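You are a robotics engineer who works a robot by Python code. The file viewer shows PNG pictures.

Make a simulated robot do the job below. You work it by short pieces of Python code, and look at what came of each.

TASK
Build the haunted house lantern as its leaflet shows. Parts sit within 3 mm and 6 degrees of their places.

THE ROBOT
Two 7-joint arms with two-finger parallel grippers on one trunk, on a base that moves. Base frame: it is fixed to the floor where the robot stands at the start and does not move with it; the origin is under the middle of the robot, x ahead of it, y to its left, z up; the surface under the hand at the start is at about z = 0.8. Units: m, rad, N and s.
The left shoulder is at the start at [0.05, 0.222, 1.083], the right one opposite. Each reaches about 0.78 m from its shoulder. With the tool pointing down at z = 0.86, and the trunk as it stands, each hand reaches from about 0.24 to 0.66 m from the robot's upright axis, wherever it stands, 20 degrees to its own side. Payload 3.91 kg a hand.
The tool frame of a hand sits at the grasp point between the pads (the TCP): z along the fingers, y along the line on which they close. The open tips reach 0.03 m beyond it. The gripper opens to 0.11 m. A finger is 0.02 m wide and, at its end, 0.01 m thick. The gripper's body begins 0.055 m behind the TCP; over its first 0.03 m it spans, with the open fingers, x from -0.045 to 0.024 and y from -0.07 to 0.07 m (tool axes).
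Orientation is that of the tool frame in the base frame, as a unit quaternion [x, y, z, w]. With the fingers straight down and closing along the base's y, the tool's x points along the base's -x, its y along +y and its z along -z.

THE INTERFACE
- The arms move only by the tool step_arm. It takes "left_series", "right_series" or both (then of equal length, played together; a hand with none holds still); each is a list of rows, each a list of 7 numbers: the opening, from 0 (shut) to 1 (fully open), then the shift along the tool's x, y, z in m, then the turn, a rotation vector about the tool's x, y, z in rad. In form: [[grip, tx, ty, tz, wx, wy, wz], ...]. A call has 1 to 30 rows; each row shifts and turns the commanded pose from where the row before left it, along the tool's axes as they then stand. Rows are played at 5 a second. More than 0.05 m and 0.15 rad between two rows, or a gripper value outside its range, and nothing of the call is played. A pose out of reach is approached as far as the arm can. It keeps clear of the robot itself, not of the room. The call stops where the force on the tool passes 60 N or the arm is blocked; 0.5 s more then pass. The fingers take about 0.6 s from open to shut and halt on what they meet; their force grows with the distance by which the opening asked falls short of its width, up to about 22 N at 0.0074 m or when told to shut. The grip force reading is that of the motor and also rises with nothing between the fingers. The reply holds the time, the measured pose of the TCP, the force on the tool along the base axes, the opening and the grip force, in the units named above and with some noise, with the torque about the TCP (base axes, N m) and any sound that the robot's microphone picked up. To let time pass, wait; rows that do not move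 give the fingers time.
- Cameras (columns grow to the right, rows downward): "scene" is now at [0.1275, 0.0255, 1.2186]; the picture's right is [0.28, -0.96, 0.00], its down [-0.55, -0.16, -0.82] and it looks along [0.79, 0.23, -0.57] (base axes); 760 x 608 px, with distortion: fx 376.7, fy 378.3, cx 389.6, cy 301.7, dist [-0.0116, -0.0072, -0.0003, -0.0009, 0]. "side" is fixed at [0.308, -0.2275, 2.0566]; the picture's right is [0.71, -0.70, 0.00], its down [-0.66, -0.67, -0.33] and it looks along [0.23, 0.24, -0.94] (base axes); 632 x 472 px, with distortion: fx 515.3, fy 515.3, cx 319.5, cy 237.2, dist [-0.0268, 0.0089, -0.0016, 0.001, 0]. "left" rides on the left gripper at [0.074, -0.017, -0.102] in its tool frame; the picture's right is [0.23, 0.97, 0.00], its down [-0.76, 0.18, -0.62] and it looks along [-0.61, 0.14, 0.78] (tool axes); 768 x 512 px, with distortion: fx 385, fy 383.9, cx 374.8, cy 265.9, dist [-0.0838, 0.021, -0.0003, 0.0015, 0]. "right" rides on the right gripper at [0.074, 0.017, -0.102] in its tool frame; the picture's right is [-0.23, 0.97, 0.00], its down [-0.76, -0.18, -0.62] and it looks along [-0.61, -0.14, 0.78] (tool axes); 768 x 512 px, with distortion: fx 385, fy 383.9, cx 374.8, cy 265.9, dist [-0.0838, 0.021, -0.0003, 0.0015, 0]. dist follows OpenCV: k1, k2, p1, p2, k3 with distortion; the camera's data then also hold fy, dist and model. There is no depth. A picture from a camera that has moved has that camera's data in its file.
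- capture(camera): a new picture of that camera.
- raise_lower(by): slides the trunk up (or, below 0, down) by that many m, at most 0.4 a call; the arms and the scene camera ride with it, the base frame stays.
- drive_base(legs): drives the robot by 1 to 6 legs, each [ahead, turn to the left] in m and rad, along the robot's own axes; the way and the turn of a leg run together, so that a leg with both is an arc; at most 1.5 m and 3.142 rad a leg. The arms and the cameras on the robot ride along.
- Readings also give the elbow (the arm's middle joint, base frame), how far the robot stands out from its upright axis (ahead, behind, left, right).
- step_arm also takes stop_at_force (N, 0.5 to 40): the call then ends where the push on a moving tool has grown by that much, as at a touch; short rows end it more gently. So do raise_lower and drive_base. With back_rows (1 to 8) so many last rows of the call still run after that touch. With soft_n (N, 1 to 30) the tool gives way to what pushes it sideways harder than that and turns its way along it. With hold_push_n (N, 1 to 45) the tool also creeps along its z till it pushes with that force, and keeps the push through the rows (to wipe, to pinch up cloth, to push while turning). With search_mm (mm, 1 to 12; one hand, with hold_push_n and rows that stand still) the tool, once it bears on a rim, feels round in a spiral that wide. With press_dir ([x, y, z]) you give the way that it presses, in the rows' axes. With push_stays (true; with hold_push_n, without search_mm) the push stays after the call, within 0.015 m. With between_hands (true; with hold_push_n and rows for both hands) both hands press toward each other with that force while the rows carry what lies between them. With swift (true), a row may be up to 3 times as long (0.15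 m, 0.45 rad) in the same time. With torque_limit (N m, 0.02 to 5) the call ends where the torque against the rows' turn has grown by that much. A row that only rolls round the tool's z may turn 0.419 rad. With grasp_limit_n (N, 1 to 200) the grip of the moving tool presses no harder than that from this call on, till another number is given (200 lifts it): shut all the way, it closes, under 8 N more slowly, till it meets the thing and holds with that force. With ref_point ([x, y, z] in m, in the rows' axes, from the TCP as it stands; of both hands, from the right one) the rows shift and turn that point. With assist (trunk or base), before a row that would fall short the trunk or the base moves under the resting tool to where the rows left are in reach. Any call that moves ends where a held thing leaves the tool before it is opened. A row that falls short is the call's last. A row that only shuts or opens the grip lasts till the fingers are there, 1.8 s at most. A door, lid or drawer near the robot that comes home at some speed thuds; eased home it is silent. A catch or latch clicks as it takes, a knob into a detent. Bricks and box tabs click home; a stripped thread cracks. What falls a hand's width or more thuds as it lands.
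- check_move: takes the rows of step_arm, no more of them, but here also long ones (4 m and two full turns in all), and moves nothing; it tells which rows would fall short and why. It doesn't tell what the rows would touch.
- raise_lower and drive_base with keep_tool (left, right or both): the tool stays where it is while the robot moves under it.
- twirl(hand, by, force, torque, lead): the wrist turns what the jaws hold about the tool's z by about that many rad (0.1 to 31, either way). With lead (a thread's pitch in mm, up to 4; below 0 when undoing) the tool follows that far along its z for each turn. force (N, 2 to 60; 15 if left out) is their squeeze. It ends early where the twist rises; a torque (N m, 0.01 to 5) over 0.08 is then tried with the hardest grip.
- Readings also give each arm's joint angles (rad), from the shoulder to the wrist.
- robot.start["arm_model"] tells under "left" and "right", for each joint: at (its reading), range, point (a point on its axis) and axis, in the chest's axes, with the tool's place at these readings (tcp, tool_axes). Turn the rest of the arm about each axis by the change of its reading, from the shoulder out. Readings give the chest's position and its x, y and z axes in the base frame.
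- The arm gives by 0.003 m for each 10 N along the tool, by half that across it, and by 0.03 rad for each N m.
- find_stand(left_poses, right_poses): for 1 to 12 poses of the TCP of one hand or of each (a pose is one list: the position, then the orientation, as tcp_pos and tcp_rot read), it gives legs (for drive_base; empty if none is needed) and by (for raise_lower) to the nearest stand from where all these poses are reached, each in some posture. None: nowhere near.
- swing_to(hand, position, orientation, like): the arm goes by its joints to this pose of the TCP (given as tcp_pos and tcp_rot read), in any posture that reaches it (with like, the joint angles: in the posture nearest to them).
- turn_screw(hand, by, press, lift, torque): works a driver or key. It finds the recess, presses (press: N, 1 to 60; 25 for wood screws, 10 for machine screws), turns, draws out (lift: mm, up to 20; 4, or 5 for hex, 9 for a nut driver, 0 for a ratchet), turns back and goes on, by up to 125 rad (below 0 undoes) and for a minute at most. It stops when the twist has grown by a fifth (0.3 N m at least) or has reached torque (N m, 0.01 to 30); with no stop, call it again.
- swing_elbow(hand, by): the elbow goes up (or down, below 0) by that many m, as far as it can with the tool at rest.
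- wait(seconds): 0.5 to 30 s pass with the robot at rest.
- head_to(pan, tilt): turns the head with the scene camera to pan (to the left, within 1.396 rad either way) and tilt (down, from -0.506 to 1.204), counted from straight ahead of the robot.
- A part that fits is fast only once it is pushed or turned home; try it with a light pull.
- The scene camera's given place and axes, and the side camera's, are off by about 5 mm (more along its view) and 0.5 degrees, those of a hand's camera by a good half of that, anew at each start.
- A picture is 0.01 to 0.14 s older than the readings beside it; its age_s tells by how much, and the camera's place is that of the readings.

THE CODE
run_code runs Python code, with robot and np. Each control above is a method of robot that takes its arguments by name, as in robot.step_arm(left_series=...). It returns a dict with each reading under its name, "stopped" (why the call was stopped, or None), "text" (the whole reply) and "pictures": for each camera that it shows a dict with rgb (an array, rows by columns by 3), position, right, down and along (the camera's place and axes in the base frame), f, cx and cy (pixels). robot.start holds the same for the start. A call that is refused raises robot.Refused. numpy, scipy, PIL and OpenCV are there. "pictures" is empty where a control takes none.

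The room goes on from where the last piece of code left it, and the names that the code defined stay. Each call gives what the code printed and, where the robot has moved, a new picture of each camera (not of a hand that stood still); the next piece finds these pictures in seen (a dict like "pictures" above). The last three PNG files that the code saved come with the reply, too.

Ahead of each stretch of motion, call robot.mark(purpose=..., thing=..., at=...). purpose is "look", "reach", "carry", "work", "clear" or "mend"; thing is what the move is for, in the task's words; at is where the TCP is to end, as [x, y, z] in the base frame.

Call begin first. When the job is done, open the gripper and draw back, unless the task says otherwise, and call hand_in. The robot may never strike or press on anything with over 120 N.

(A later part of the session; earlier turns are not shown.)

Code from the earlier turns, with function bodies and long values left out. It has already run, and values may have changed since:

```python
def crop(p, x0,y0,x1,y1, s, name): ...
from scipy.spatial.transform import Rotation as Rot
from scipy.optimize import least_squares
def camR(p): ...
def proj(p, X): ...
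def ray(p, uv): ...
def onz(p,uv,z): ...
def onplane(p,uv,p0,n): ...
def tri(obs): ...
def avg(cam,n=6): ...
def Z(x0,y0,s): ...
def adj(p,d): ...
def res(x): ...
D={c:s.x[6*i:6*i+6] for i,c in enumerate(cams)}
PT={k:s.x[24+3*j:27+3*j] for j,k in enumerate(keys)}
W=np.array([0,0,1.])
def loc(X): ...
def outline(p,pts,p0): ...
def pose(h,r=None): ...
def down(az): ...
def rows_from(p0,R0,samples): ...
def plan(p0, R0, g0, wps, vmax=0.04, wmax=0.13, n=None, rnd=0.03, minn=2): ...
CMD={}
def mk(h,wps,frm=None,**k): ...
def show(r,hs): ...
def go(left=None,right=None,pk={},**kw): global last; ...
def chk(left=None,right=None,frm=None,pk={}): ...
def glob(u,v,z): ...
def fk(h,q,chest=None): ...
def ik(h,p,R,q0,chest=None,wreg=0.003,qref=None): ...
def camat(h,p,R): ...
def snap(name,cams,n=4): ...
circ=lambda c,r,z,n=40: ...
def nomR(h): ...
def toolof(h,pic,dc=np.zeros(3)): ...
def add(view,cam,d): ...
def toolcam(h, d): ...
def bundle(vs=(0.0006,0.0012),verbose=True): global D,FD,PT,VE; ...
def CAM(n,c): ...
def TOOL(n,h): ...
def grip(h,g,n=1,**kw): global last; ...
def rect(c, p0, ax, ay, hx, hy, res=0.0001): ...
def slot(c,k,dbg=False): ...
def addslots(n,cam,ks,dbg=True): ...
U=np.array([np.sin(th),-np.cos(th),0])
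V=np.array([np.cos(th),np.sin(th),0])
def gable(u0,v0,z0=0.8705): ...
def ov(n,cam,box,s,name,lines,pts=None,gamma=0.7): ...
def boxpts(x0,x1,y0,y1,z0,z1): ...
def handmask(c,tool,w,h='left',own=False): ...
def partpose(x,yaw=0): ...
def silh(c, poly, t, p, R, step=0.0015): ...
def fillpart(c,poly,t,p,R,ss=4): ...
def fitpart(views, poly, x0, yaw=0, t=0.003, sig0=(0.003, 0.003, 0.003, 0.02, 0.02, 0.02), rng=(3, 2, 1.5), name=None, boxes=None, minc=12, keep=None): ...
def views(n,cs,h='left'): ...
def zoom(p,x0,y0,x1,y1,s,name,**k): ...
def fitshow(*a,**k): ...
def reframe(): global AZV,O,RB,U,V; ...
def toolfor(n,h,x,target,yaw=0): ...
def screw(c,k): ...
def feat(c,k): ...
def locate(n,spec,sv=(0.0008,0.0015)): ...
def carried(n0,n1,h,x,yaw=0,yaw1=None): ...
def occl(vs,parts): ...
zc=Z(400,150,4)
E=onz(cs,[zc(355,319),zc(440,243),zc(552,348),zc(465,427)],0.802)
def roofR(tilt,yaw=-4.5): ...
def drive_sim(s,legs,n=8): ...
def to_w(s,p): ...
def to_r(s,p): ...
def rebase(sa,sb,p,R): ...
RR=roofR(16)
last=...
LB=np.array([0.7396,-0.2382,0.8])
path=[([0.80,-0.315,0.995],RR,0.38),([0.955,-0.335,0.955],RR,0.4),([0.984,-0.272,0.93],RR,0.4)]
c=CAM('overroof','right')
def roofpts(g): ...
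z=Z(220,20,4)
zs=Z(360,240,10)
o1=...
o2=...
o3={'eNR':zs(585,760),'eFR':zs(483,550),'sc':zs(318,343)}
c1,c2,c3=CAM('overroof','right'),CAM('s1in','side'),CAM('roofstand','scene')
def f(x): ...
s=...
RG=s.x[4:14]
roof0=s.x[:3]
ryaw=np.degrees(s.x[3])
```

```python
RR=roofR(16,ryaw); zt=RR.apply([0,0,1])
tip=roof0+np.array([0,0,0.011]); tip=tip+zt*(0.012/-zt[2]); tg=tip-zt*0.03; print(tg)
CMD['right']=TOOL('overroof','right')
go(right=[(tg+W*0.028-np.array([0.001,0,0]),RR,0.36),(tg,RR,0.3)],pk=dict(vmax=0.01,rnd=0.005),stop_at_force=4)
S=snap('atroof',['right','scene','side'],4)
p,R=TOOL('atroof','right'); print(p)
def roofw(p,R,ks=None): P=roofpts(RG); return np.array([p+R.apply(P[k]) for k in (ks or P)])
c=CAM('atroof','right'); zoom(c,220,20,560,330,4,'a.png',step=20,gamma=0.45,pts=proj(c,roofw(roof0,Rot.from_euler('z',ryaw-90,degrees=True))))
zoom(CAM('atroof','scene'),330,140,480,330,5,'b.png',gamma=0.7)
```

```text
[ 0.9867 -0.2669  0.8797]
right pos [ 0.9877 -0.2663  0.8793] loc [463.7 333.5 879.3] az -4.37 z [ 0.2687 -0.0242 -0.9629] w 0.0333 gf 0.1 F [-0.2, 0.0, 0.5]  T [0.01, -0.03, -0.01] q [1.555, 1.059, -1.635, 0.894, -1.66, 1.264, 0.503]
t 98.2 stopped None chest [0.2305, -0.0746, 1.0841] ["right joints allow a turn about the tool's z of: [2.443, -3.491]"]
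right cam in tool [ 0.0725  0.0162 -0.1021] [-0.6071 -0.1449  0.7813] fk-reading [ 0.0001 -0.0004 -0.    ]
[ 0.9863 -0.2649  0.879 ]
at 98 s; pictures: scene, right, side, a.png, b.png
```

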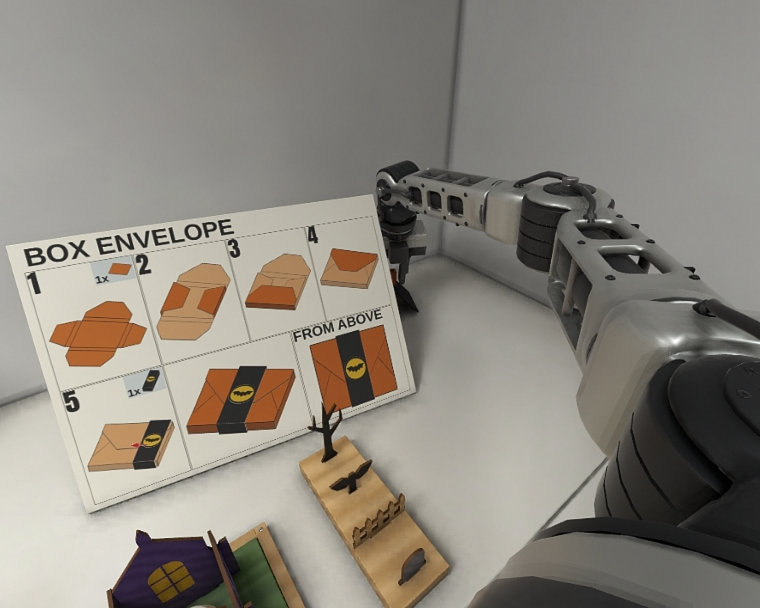

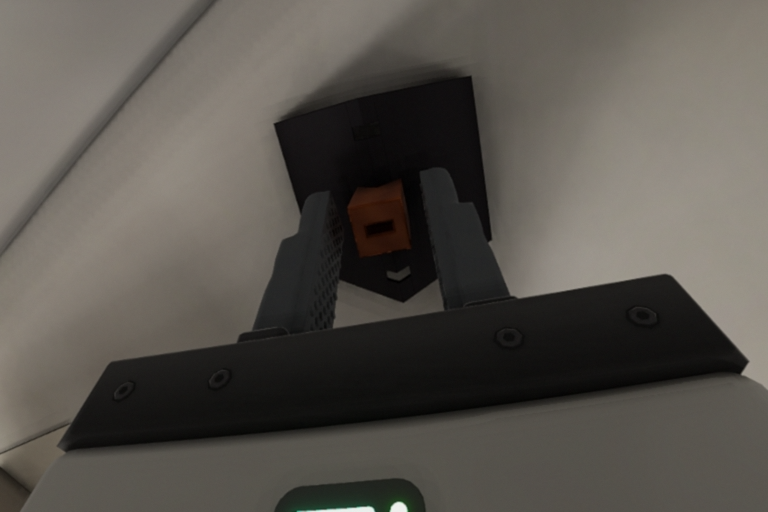

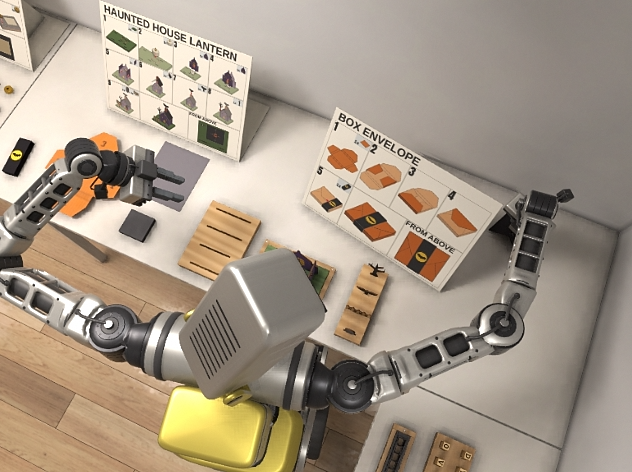

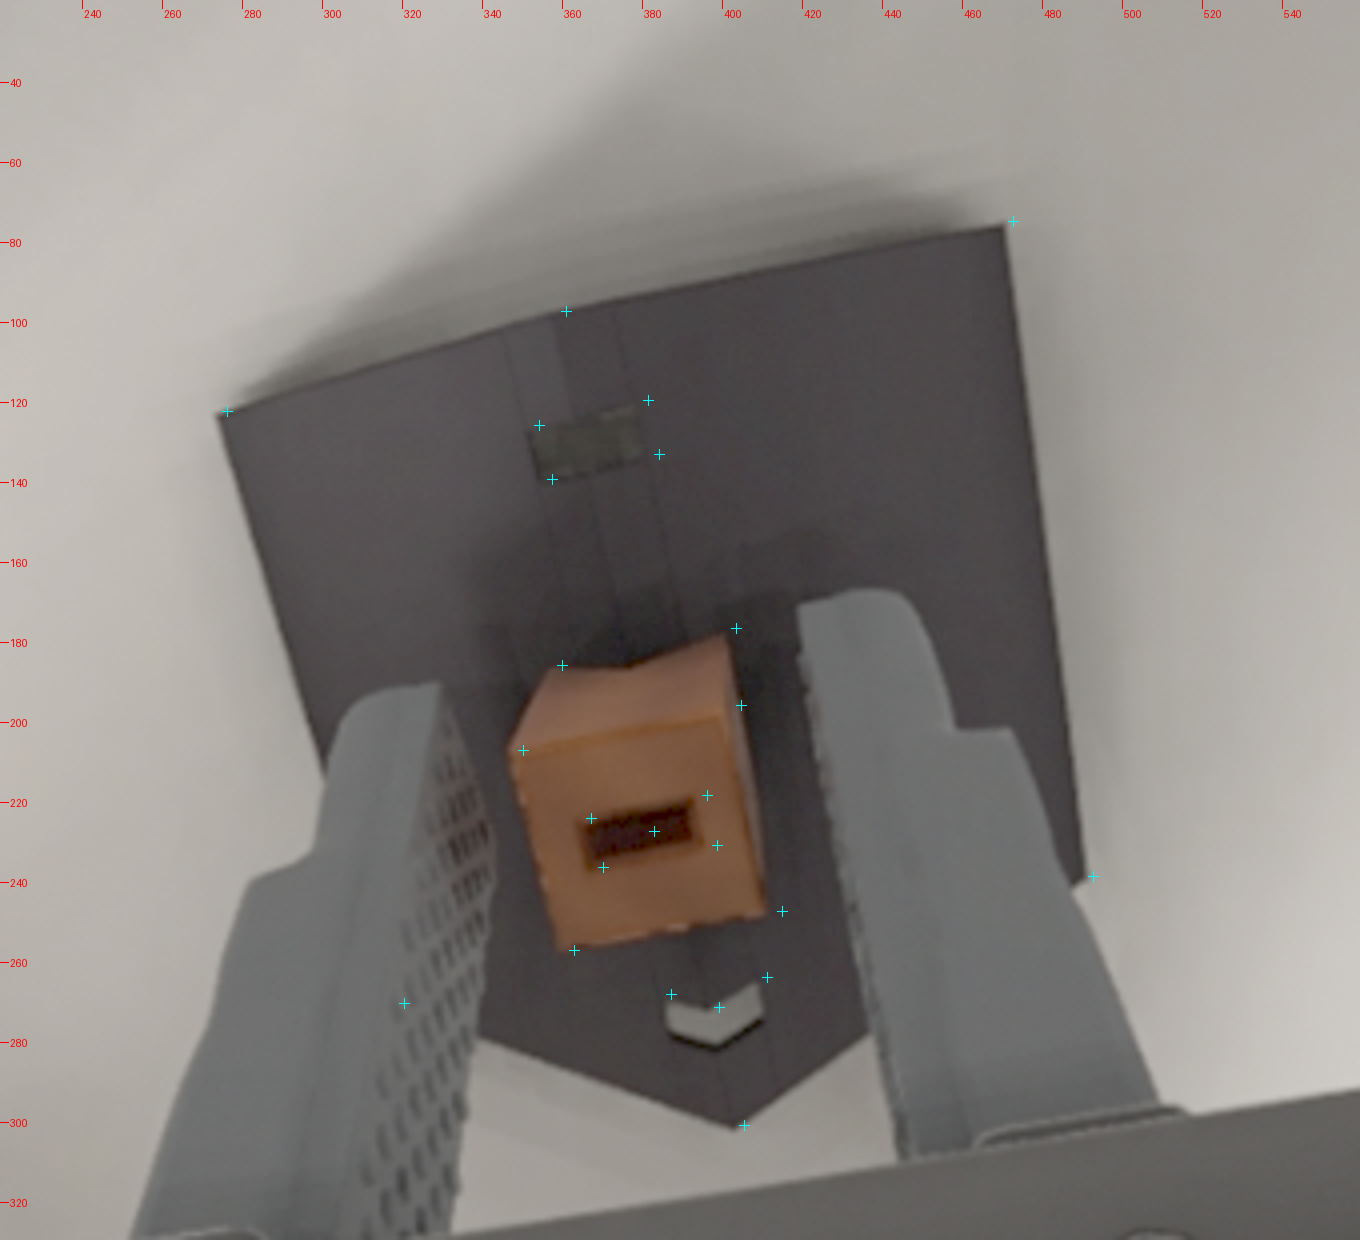

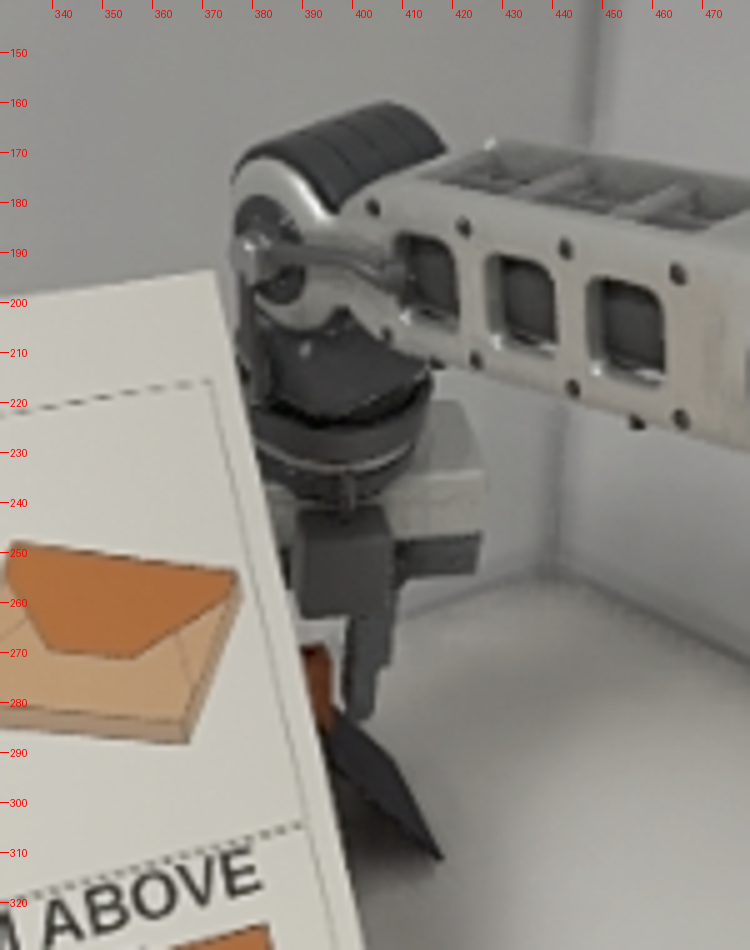

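```python
z=Z(220,20,4)
o4={k:z(*v) for k,v in {'eFL':(216,414),'eFR':(1004,224),'eNR':(1086,878),'rF':(551,313),'rN':(736,1131),'cFL':(508,753),'cFR':(724,712),'cNR':(767,912),'cNL':(558,950),'bFL':(549,668),'bFR':(725,632),'h1':(526,428),'h2':(634,403),'h3':(646,458),'h4':(539,483),'n4':(663,998),'n3':(759,980),'nr':(710,1009),'s1':(575,822),'s2':(695,795),'s3':(704,846),'s4':(586,873)}.items()}
grip('right',0.0,grasp_limit_n=200)
S=snap('griproof',['right'],4)
F=np.array(last['right_ft_force'])
if 0.013<last['right_gripper_width']<0.021 and np.linalg.norm(F)<6:
    p,R=TOOL('griproof','right'); CMD['right']=(p,R)
    robot.mark(purpose='carry',thing='roof',at=glob(0,-0.005,0.957).tolist())
    go(right=[(p+np.array([0,-0.004,0.025]),R,0),([0.95,-0.34,0.955],R,0),([0.80,-0.325,1.02],roofR(16,5),0),([0.69,-0.17,1.06],roofR(16,28),0)],pk=dict(vmax=0.024,rnd=0.03))
    S=snap('roofback',['right','scene'],4)
    zoom(CAM('roofback','right'),220,20,560,330,4,'a.png',step=20,gamma=0.6)
```

```text
right pos [ 0.9877 -0.2663  0.8795] loc [463.7 333.5 879.5] az -4.37 z [ 0.2687 -0.0242 -0.9629] w 0.0178 gf 22.3 F [0.5, 0.5, 0.2] [0.24, 0.09, 0.49] T [0.0, 0.01, -0.01] q [1.555, 1.059, -1.635, 0.894, -1.66, 1.265, 0.503]
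t 98.8 stopped None chest [0.2305, -0.0746, 1.0841] ["right joints allow a turn about the tool's z of: [2.443, -3.491]"]
right cam in tool [ 0.0725  0.0162 -0.1021] [-0.6072 -0.1446  0.7812] fk-reading [-0.0001 -0.0005 -0.0003]
right pos [ 0.6894 -0.1733  1.0595] loc [ 268.6   89.4 1059.5] az 28.19 z [ 0.2449  0.1309 -0.9607] w 0.0178 gf 22.0 F [0.5, 0.0, -0.8]  T [-0.01, 0.01, 0.02] q [1.854, 1.44, -1.255, 2.222, -1.389, 1.838, 0.88]
t 103.4 stopped None chest [0.2313, -0.0736, 1.0899] ["right joints allow a turn about the tool's z of: [2.094, -3.84]"]
right cam in tool [ 0.0738  0.0162 -0.101 ] [-0.6073 -0.1395  0.7822] fk-reading [ 0.0018  0.0003 -0.0004]
at 103 s; pictures: scene, right, side, a.png
```

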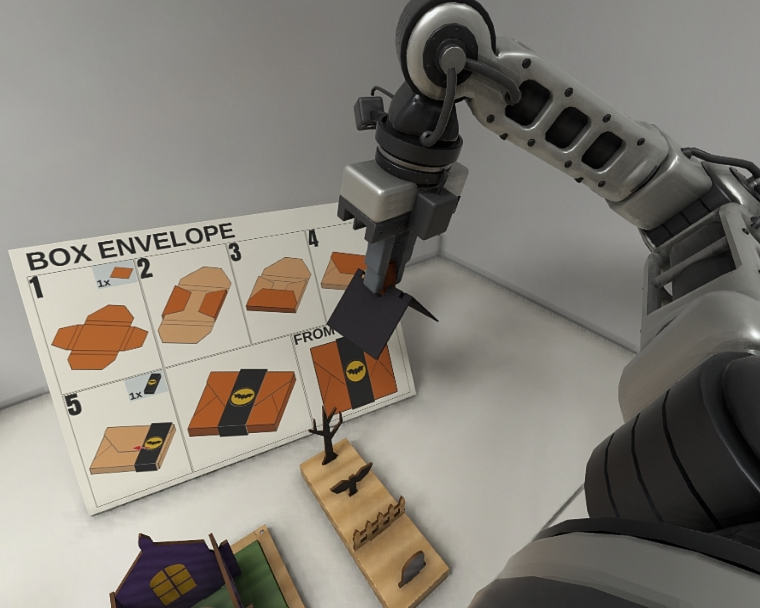

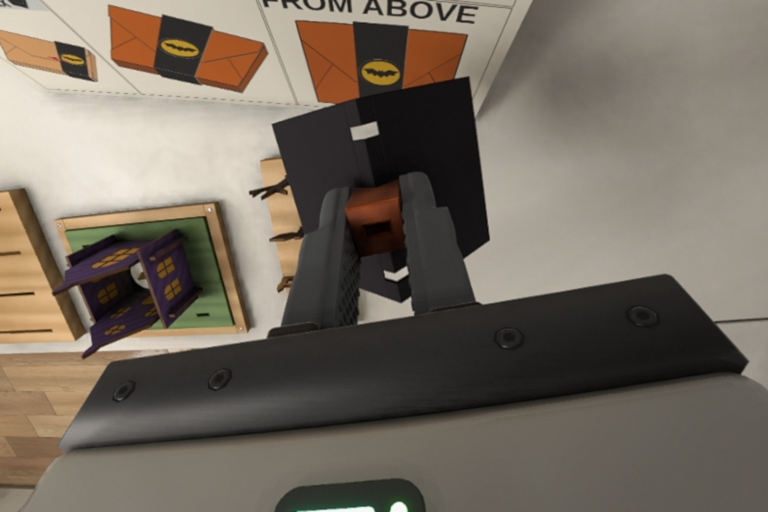

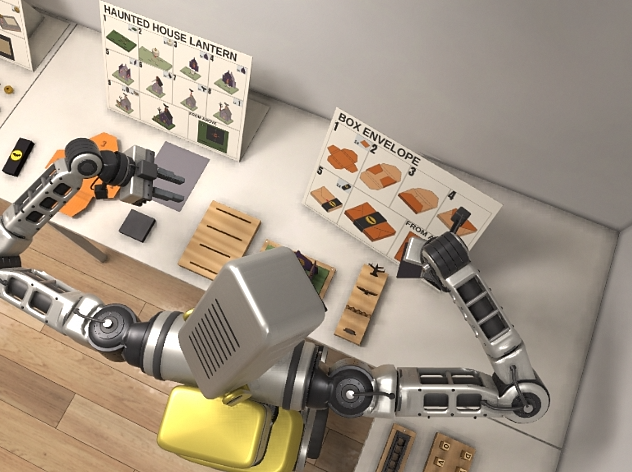

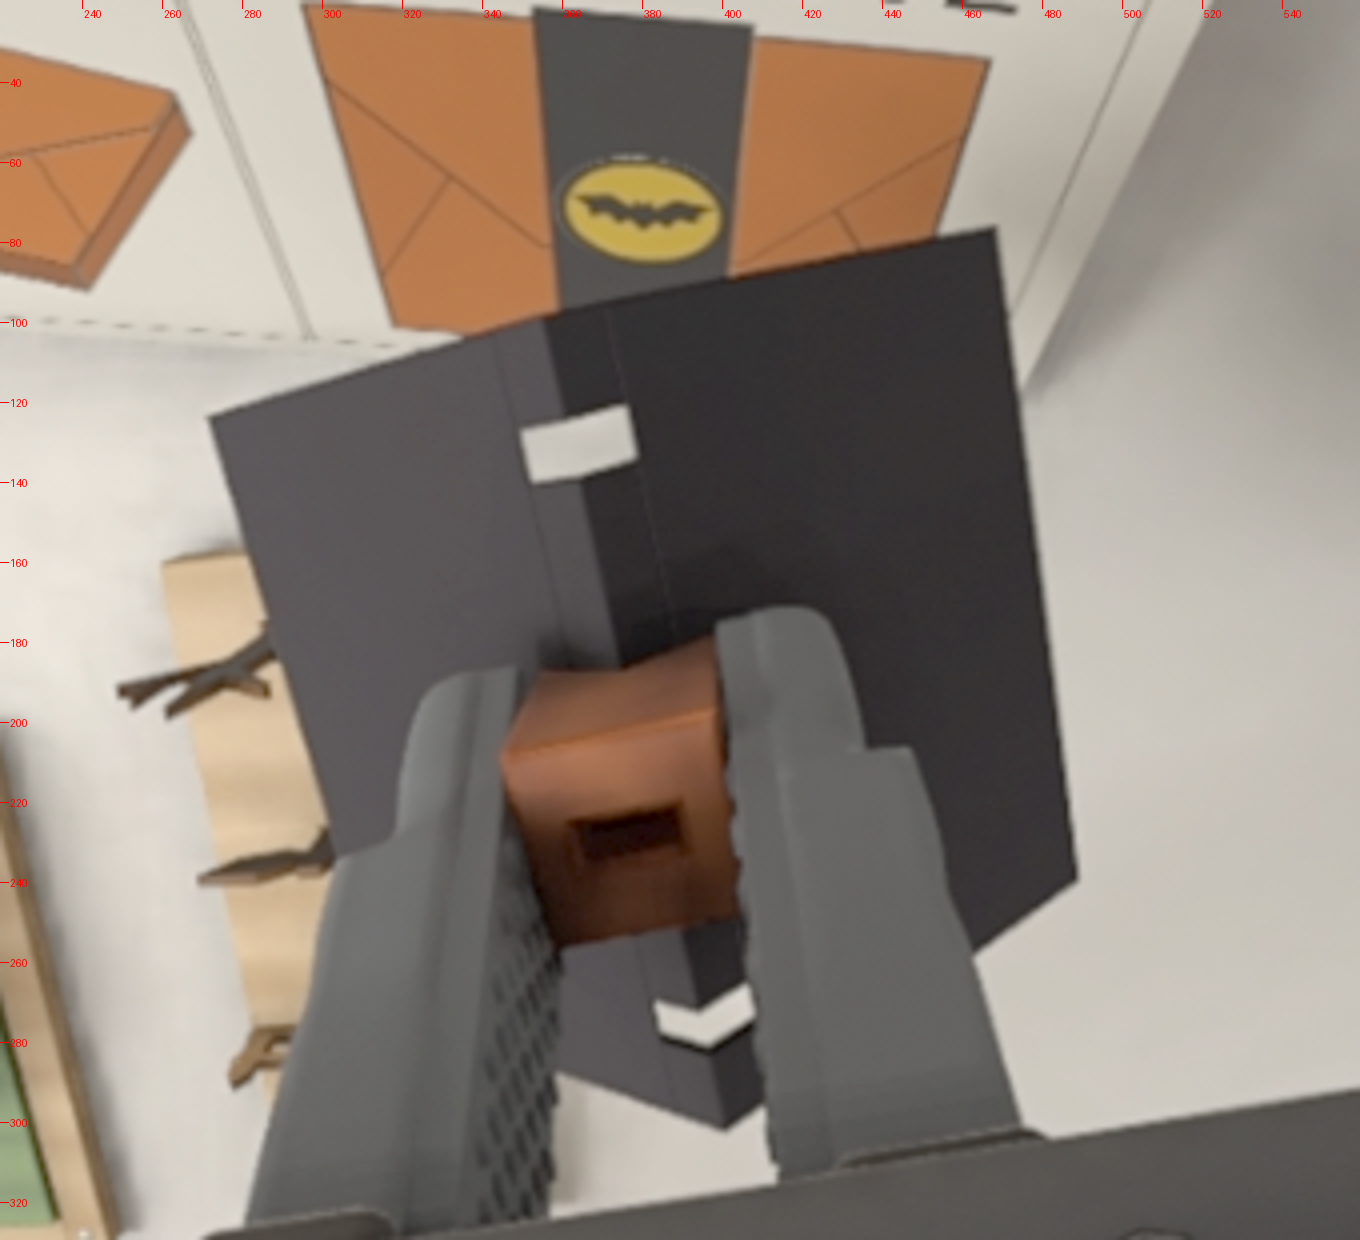

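```python
z=Z(220,20,4)
oH={k:z(*v) for k,v in {'eFL':(207,417),'eFR':(996,226),'eNR':(1079,881),'rF':(543,317),'rN':(726,1132),'cFL':(501,754),'cFR':(714,709),'bFL':(540,670),'h1':(520,430),'h2':(628,403),'h3':(639,457),'h4':(532,485),'n4':(653,1000),'n3':(750,983),'nr':(699,1010),'s1':(566,822),'s2':(683,800),'s3':(690,848),'s4':(577,870)}.items()}
robot.mark(purpose='carry',thing='roof',at=glob(0,-0.005,0.957).tolist())
last=robot.drive_base(legs=[[-0.12,-0.18]]); show(last,['left','right']); print(last['robot x, y, heading'])
last=robot.head_to(pan=-0.05,tilt=0.76)
CMD.clear()
S=snap('standF',['left','right','scene'],4)
c=CAM('standF','scene'); zoom(c,240,200,600,440,4,'a.png',step=20,gamma=0.7,pts=proj(c,[PT[k] for k in ['sFL','sFR','sNL','sNR','tree','fence','tomb']]))
c=CAM('standF','left'); zoom(c,220,0,500,240,5,'b.png',step=20,gamma=0.7,pts=proj(c,[PT[k] for k in ['sFL','sFR','sNL','sNR','tree','fence','tomb']]))
```

```text
left pos [0.3868 0.2344 1.0437] loc [-221.2  -44.3 1043.7] az 127.68 z [ 0.4117 -0.5199 -0.7485] w 0.0324 gf 0.0 F [0.3, 0.0, -0.5]  T [0.01, -0.02, 0.01] q [1.414, 1.396, -1.049, 2.056, 2.131, -1.304, -0.607]
right pos [ 0.5619 -0.3066  1.0582] loc [ 346.5  -77.8 1058.2] az 17.91 z [ 0.2673  0.0842 -0.9599] w 0.0178 gf 22.1 F [-0.6, -0.3, 0.1]  T [0.01, -0.01, -0.01] q [1.854, 1.44, -1.255, 2.22, -1.391, 1.838, 0.876]
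t 105.0 stopped None chest [0.1267, -0.1271, 1.0894] []
[0.1262, -0.1314, 0.389]
left cam in tool [ 0.0737 -0.0164 -0.1018] [-0.6056  0.1414  0.7832] fk-reading [-0.001   0.     -0.0002]
right cam in tool [ 0.0739  0.0161 -0.1023] [-0.6085 -0.1415  0.7808] fk-reading [-0.0009  0.0016  0.0008]
at 107 s; pictures: scene, right, left, side, a.png, b.png
```

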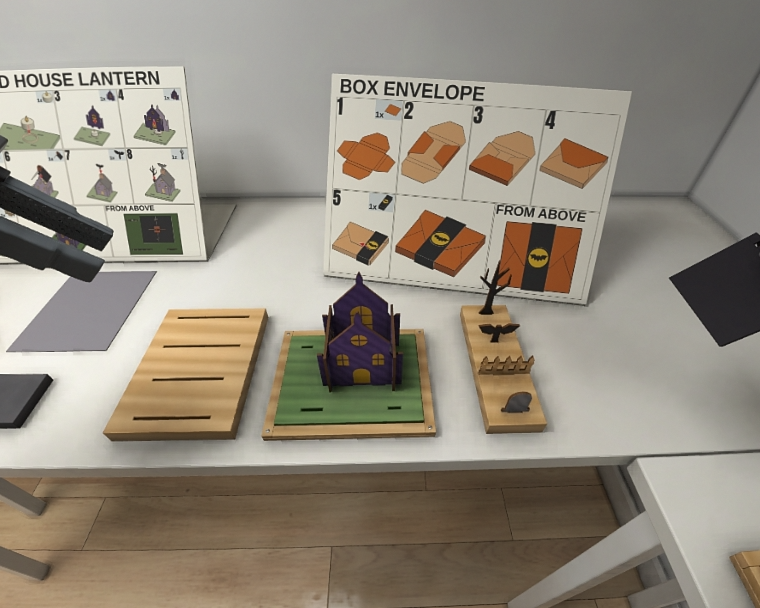

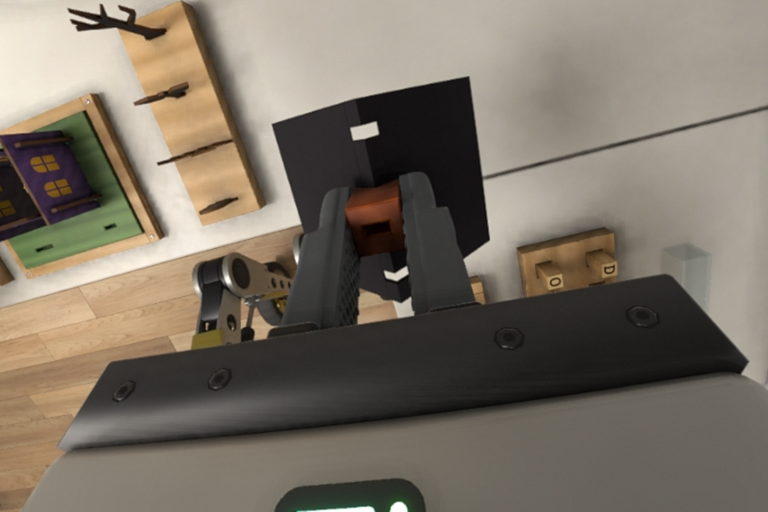

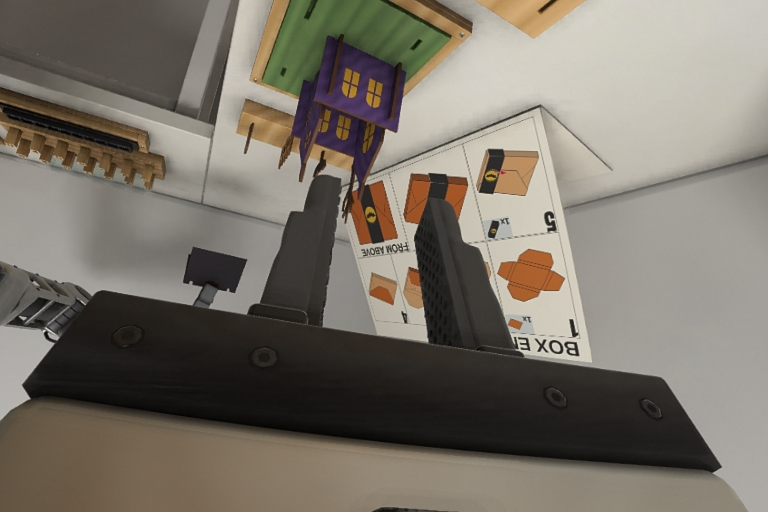

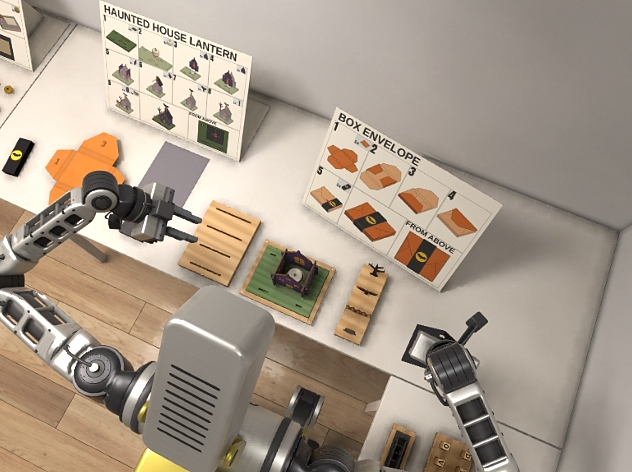

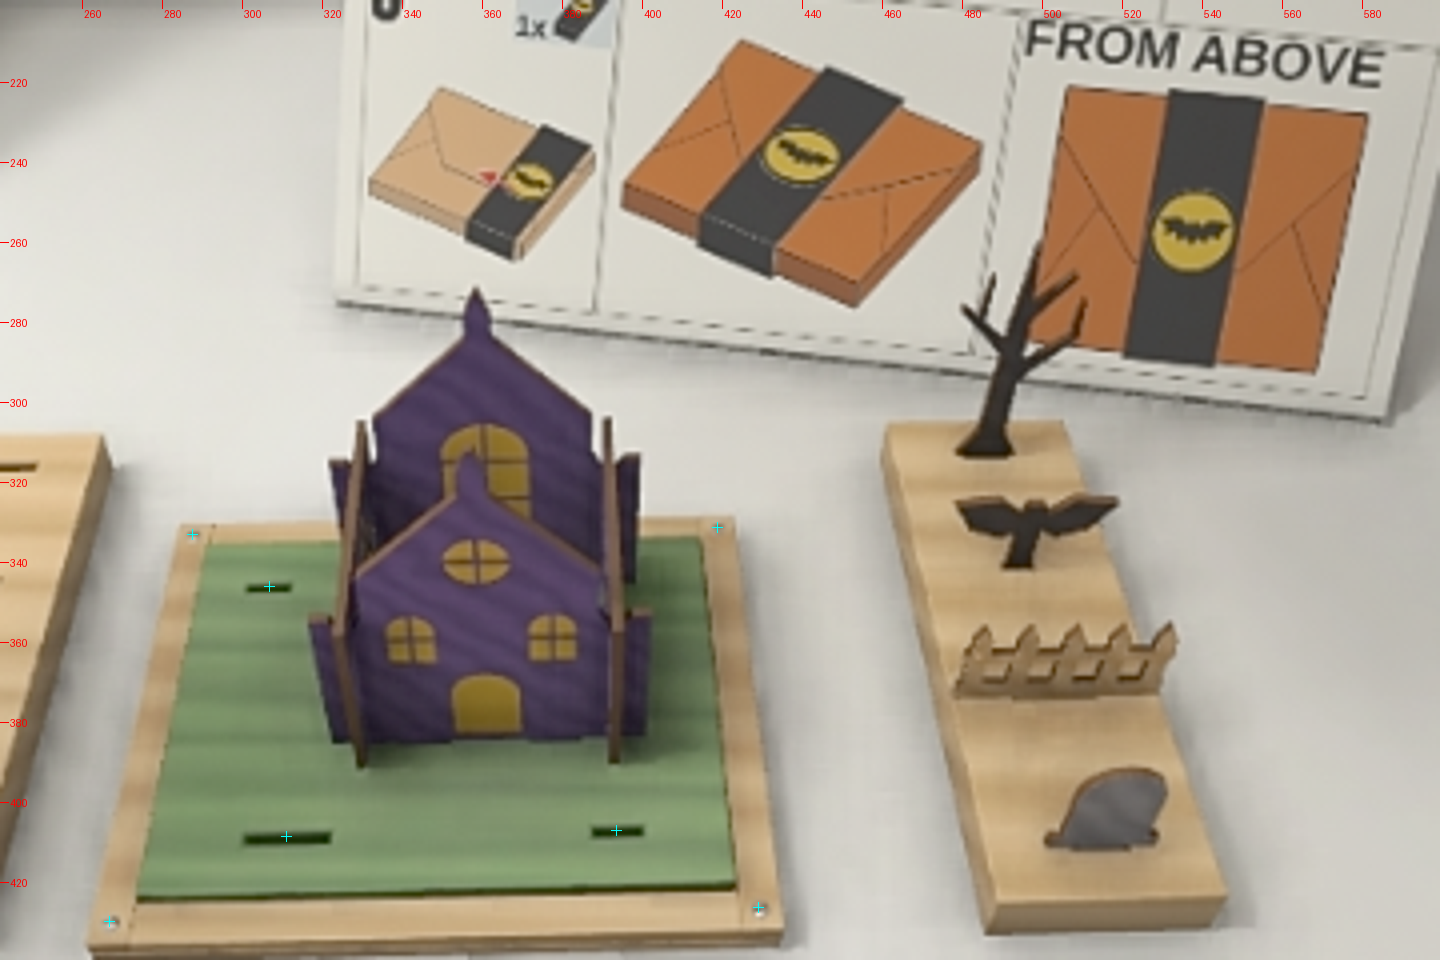

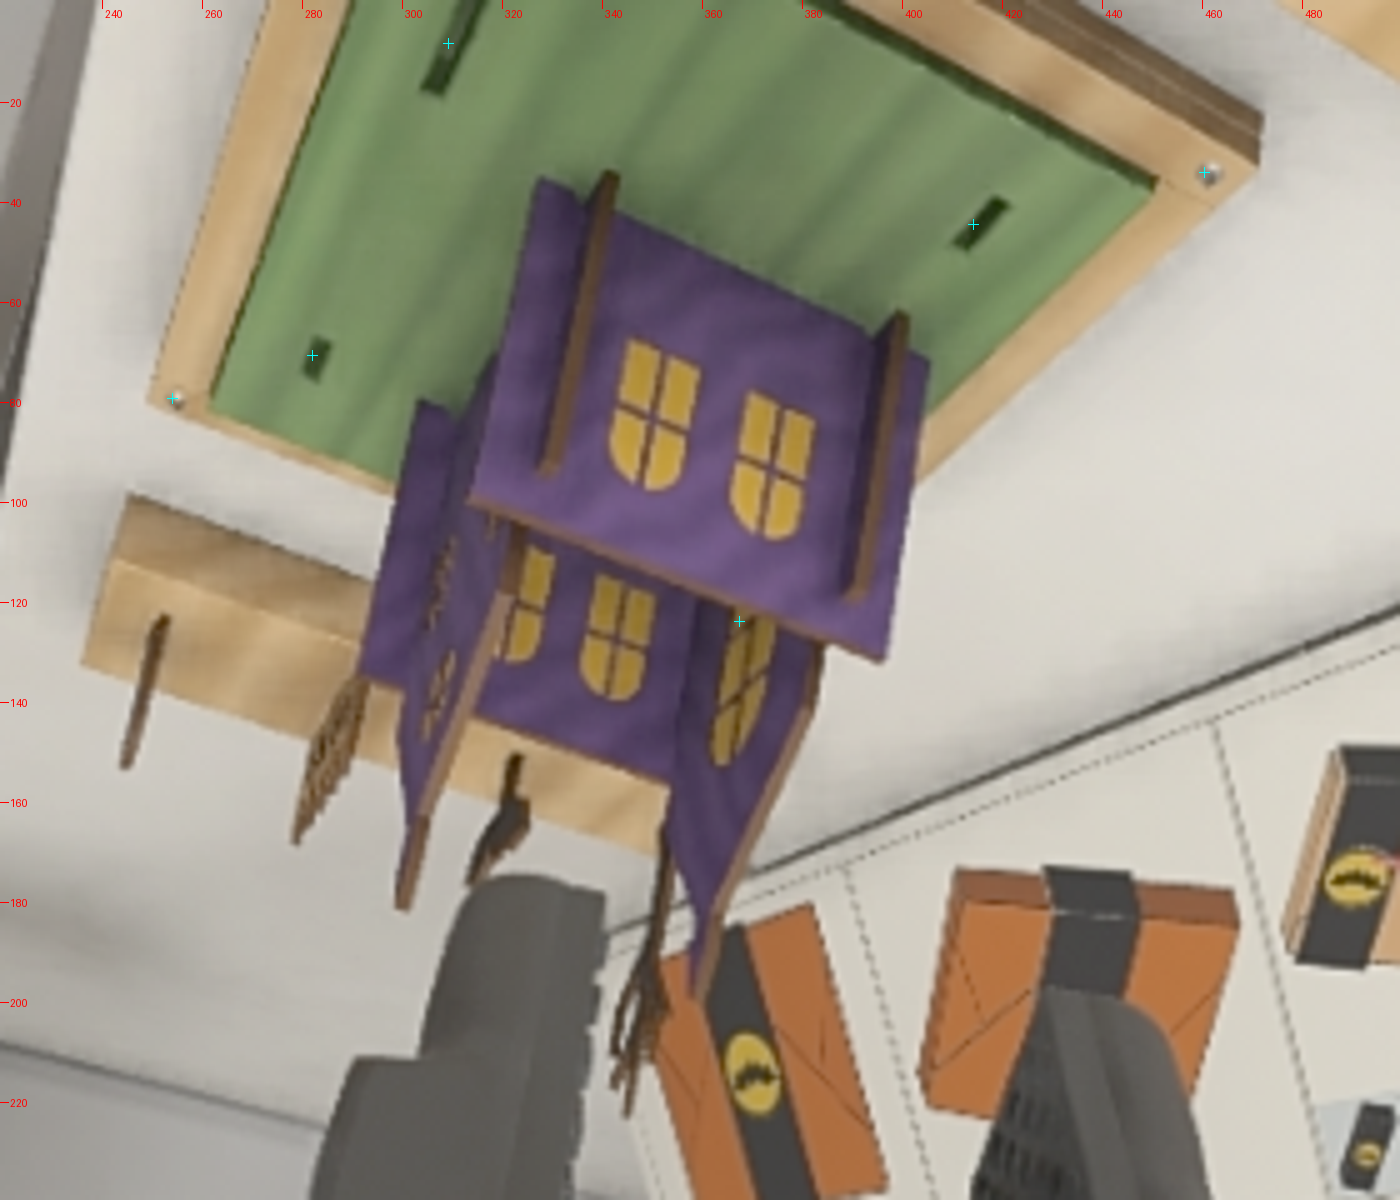

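```python
locate('standF',{'left':['tree','tomb','sNR','sFL'],'right':['tomb','fence','sNR','sFR'],'scene':['tree','fence','tomb','sNL','sNR','sFL','sFR']})
c4=CAM('atroof','right'); ct=toolcam('right',D['right'])
def f(x):
    P=roofpts(x[4:14]); R=Rot.from_euler('z',x[3]-np.pi/2); w=lambda k:x[:3]+R.apply(P[k])
    cc=adj(c4,np.r_[x[18:21],0,0,0])
    r=[(proj(c1,w(k))[0]-uv)/0.5 for k,uv in o1.items()]+[(proj(c2,w(k))[0]+x[14:16]-uv)/0.4 for k,uv in o2.items()]+[(proj(c3,w(k))[0]+x[16:18]-uv)/0.4 for k,uv in o3.items()]+[(proj(cc,w(k))[0]-uv)/0.5 for k,uv in o4.items()]
    return np.concatenate(r+[x[14:18]/1.5,x[18:21]/0.001,[(x[2]-x[6]-0.8015)/0.0015,(x[6]/x[4]-1.08)/0.02]])
s=least_squares(f,np.r_[roof0,np.radians(ryaw),RG,np.zeros(7)],loss='soft_l1',x_scale=[.001]*3+[.01]+[.001]*10+[1]*4+[.001]*3)
print(s.cost,s.x[:3],np.degrees(s.x[3]),s.x[4:14]*1000,s.x[14:]); RG=s.x[4:14]
p,R=TOOL('atroof','right'); R0_=R.inv()*Rot.from_euler('z',s.x[3]-np.pi/2); p0_=R.inv().apply(s.x[:3]-p-s.x[18:21]@camR(c4)); print(p0_)
def f(x):
    P=roofpts(RG); Q=Rot.from_rotvec(x[3:])*R0_
    return np.concatenate([(proj(ct,x[:3]+Q.apply(P[k]))[0]-uv)/0.5 for k,uv in oH.items()]+[x[3:]/0.01])
s=least_squares(f,np.r_[p0_,0,0,0],loss='soft_l1',x_scale=0.001); print(s.x[:3]*1000,np.degrees(s.x[3:]),np.round(s.fun,1))
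RinT=(s.x[:3],Rot.from_rotvec(s.x[3:])*R0_)
RH=Rot.from_matrix(np.c_[U,V,W])
def rooftool(u,v,z): Rt=RH*RinT[1].inv(); return glob(u,v,z)-Rt.apply(RinT[0]),Rt
pa,Rt=rooftool(-0.0002,0,1.015); pb,_=rooftool(-0.0002,0,0.957); print(loc(pa),Rt.as_matrix())
CMD['right']=TOOL('standF','right')
path=[(pa,Rt,0),(pb,Rt,0)]; pk=dict(vmax=0.028,rnd=0.012)
r=robot.check_move(right_series=mk('right',path,**pk)); print(r['text'])
if 'every row' in r['text']:
    go(right=path,pk=pk)
    S=snap('roofover',['left','right','scene'],4)
```

```text
left [-0.8 -0.3  0.4  0.2 -0.7 -0. ] res {'tree': 0.1, 'tomb': 0.5, 'sNR': 0.41, 'sFL': 0.16}
right [-0.2 -1.1 -0.3  2.7 -0.3  0.8] res {'tomb': 0.11, 'fence': 0.19, 'sNR': 0.05, 'sFR': 0.28}
scene [-0.1 -0.3  0.3  0.4  0.1  0.7] res {'tree': 0.07, 'fence': 0.01, 'tomb': 0.06, 'sNL': 0.08, 'sNR': 0.33, 'sFL': 0.57, 'sFR': 2.16}
26.483613317110517 [ 0.9915 -0.2673  0.8518] -4.031039425446728 [49.0809 41.6934 53.3193 23.7712  9.0824  8.9676  5.2245  2.5555  5.0367  2.2385] [ 1.7102 -0.5131 -0.2505 -1.1784  0.0013 -0.0003  0.0002]
[-0.0019  0.0007  0.0274]
[-1.9076 -0.1126 27.3293] [ 0.0389 -0.2167  0.1009] [ 1.6 -0.5  0.1  0.1  0.2  0.2 -0.1 -0.6 -0.1 -0.7 -1.1  0.1  1.1  0.1  1.   0.3 -0.9 -0.1 -1.   0.7 -0.6  1.2 -0.5 -0.5 -0.2 -0.3 -1.  -0.5  0.2  1.2 -0.3
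 -0.3  0.5 -1.1  2.5  0.2  0.4  0.6  0.1 -0.4  0.2]
[[-0.0001 -0.0056  1.0418]] [[ 0.8978  0.3591  0.2551]
 [ 0.3456 -0.9333  0.0978]
 [ 0.2732  0.0003 -0.962 ]]
every row is in reach
right pos [0.5013 0.0419 0.9835] loc [ -0.2  -7.6 983.5] az 21.18 z [ 0.2484  0.0948 -0.964 ] w 0.0178 gf 21.8 F [-0.4, -0.1, 0.1]  T [-0.02, -0.02, 0.01] q [1.766, 0.234, -1.503, 1.782, -1.634, 1.642, 1.564]
t 110.2 stopped None chest [0.1256, -0.127, 1.0831] ["right joints allow a turn about the tool's z of: [1.396, -4.538]"]
left cam in tool [ 0.0737 -0.0164 -0.1018] [-0.6056  0.1412  0.7832] fk-reading [-0.0008 -0.0008 -0.0004]
right cam in tool [ 0.0734  0.0171 -0.1001] [-0.604  -0.1415  0.7842] fk-reading [-0.0005  0.0007 -0.0009]
at 110 s; pictures: scene, right, side
```

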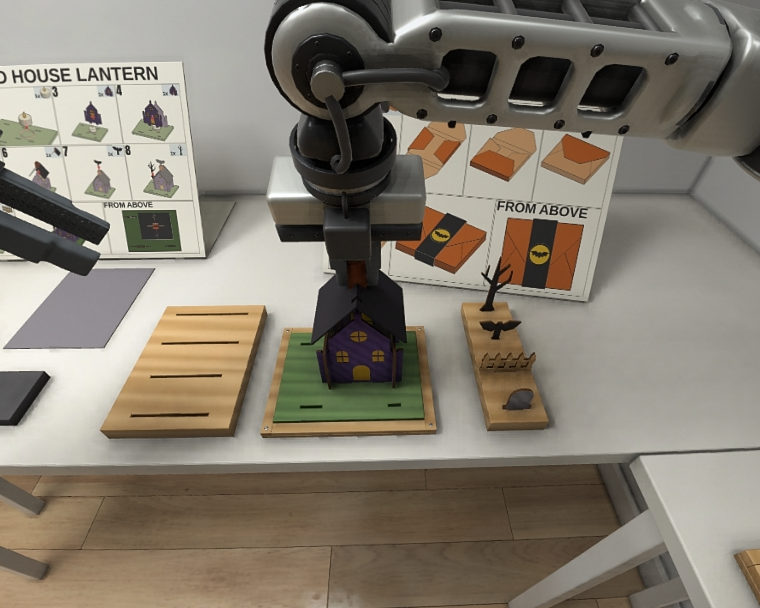

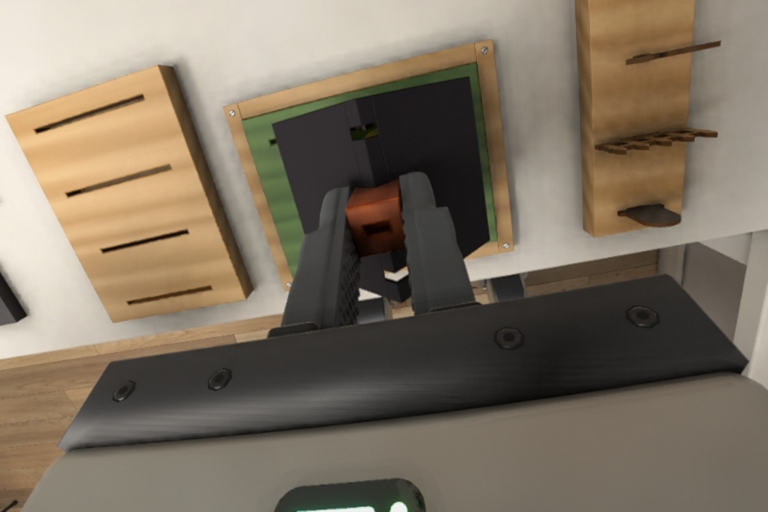

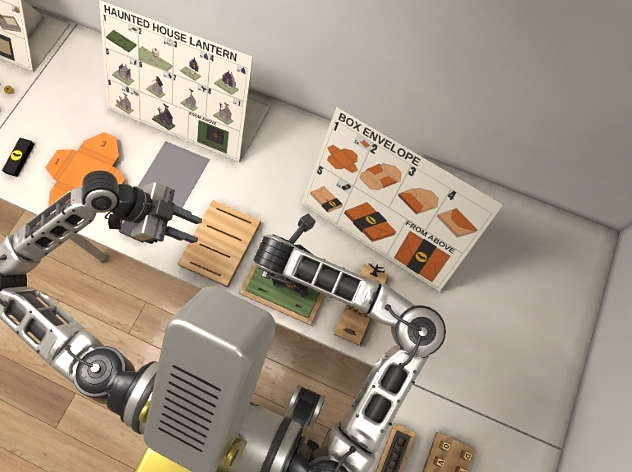

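```python
locate('roofover',{'left':['tree','tomb','sNR','sFL'],'right':['sFL','sNR','sFR'],'scene':['fence','tomb','sNL','sNR','sFL']})
def roofnow(n):
    p,R=TOOL(n,'right'); return p+R.apply(RinT[0]),R*RinT[1]
def rooflines(p,R):
    return [roofw(p,R,ks) for ks in (['eFL','rF','eFR','eNR','rN','eNL','eFL'],['rF','rN'],['h1','h2','h3','h4','h1'])]
pr,Rr=roofnow('roofover'); print(loc(pr)*1000,np.degrees((RH.inv()*Rr).as_rotvec()))
fin=[np.array([glob(-0.0003,v-0.0015,0.9418),glob(-0.0003,v+0.0015,0.9418)]) for v in (0.03,-0.03)]
c=CAM('roofover','right'); zoom(c,325,100,405,160,15,'a.png',gamma=0.45,pts=proj(c,fin[0]))
ov('roofover','left',(260,70,440,240),7,'b.png',rooflines(pr,Rr),gamma=0.55)
ov('roofover','scene',(300,260,420,370),10,'c.png',rooflines(pr,Rr),pts=fin[1],gamma=0.5)
```

```text
left [-0.8 -0.4  0.6  0.4 -0.7  0.4] res {'tree': 0.17, 'tomb': 0.41, 'sNR': 0.26, 'sFL': 0.16}
right [-0.1 -0.  -0.9  0.2 -0.  -0.2] res {'sFL': 0.13, 'sNR': 0.07, 'sFR': 0.08}
scene [-0.2 -0.3  0.2  0.8 -0.2  0.4] res {'fence': 0.11, 'tomb': 0.18, 'sNL': 0.09, 'sNR': 0.37, 'sFL': 0.35}
[[ -0.1534  -1.2456 955.3237]] [-0.2159 -0.0705  0.0262]
at 110 s; pictures: a.png, b.png, c.png
```

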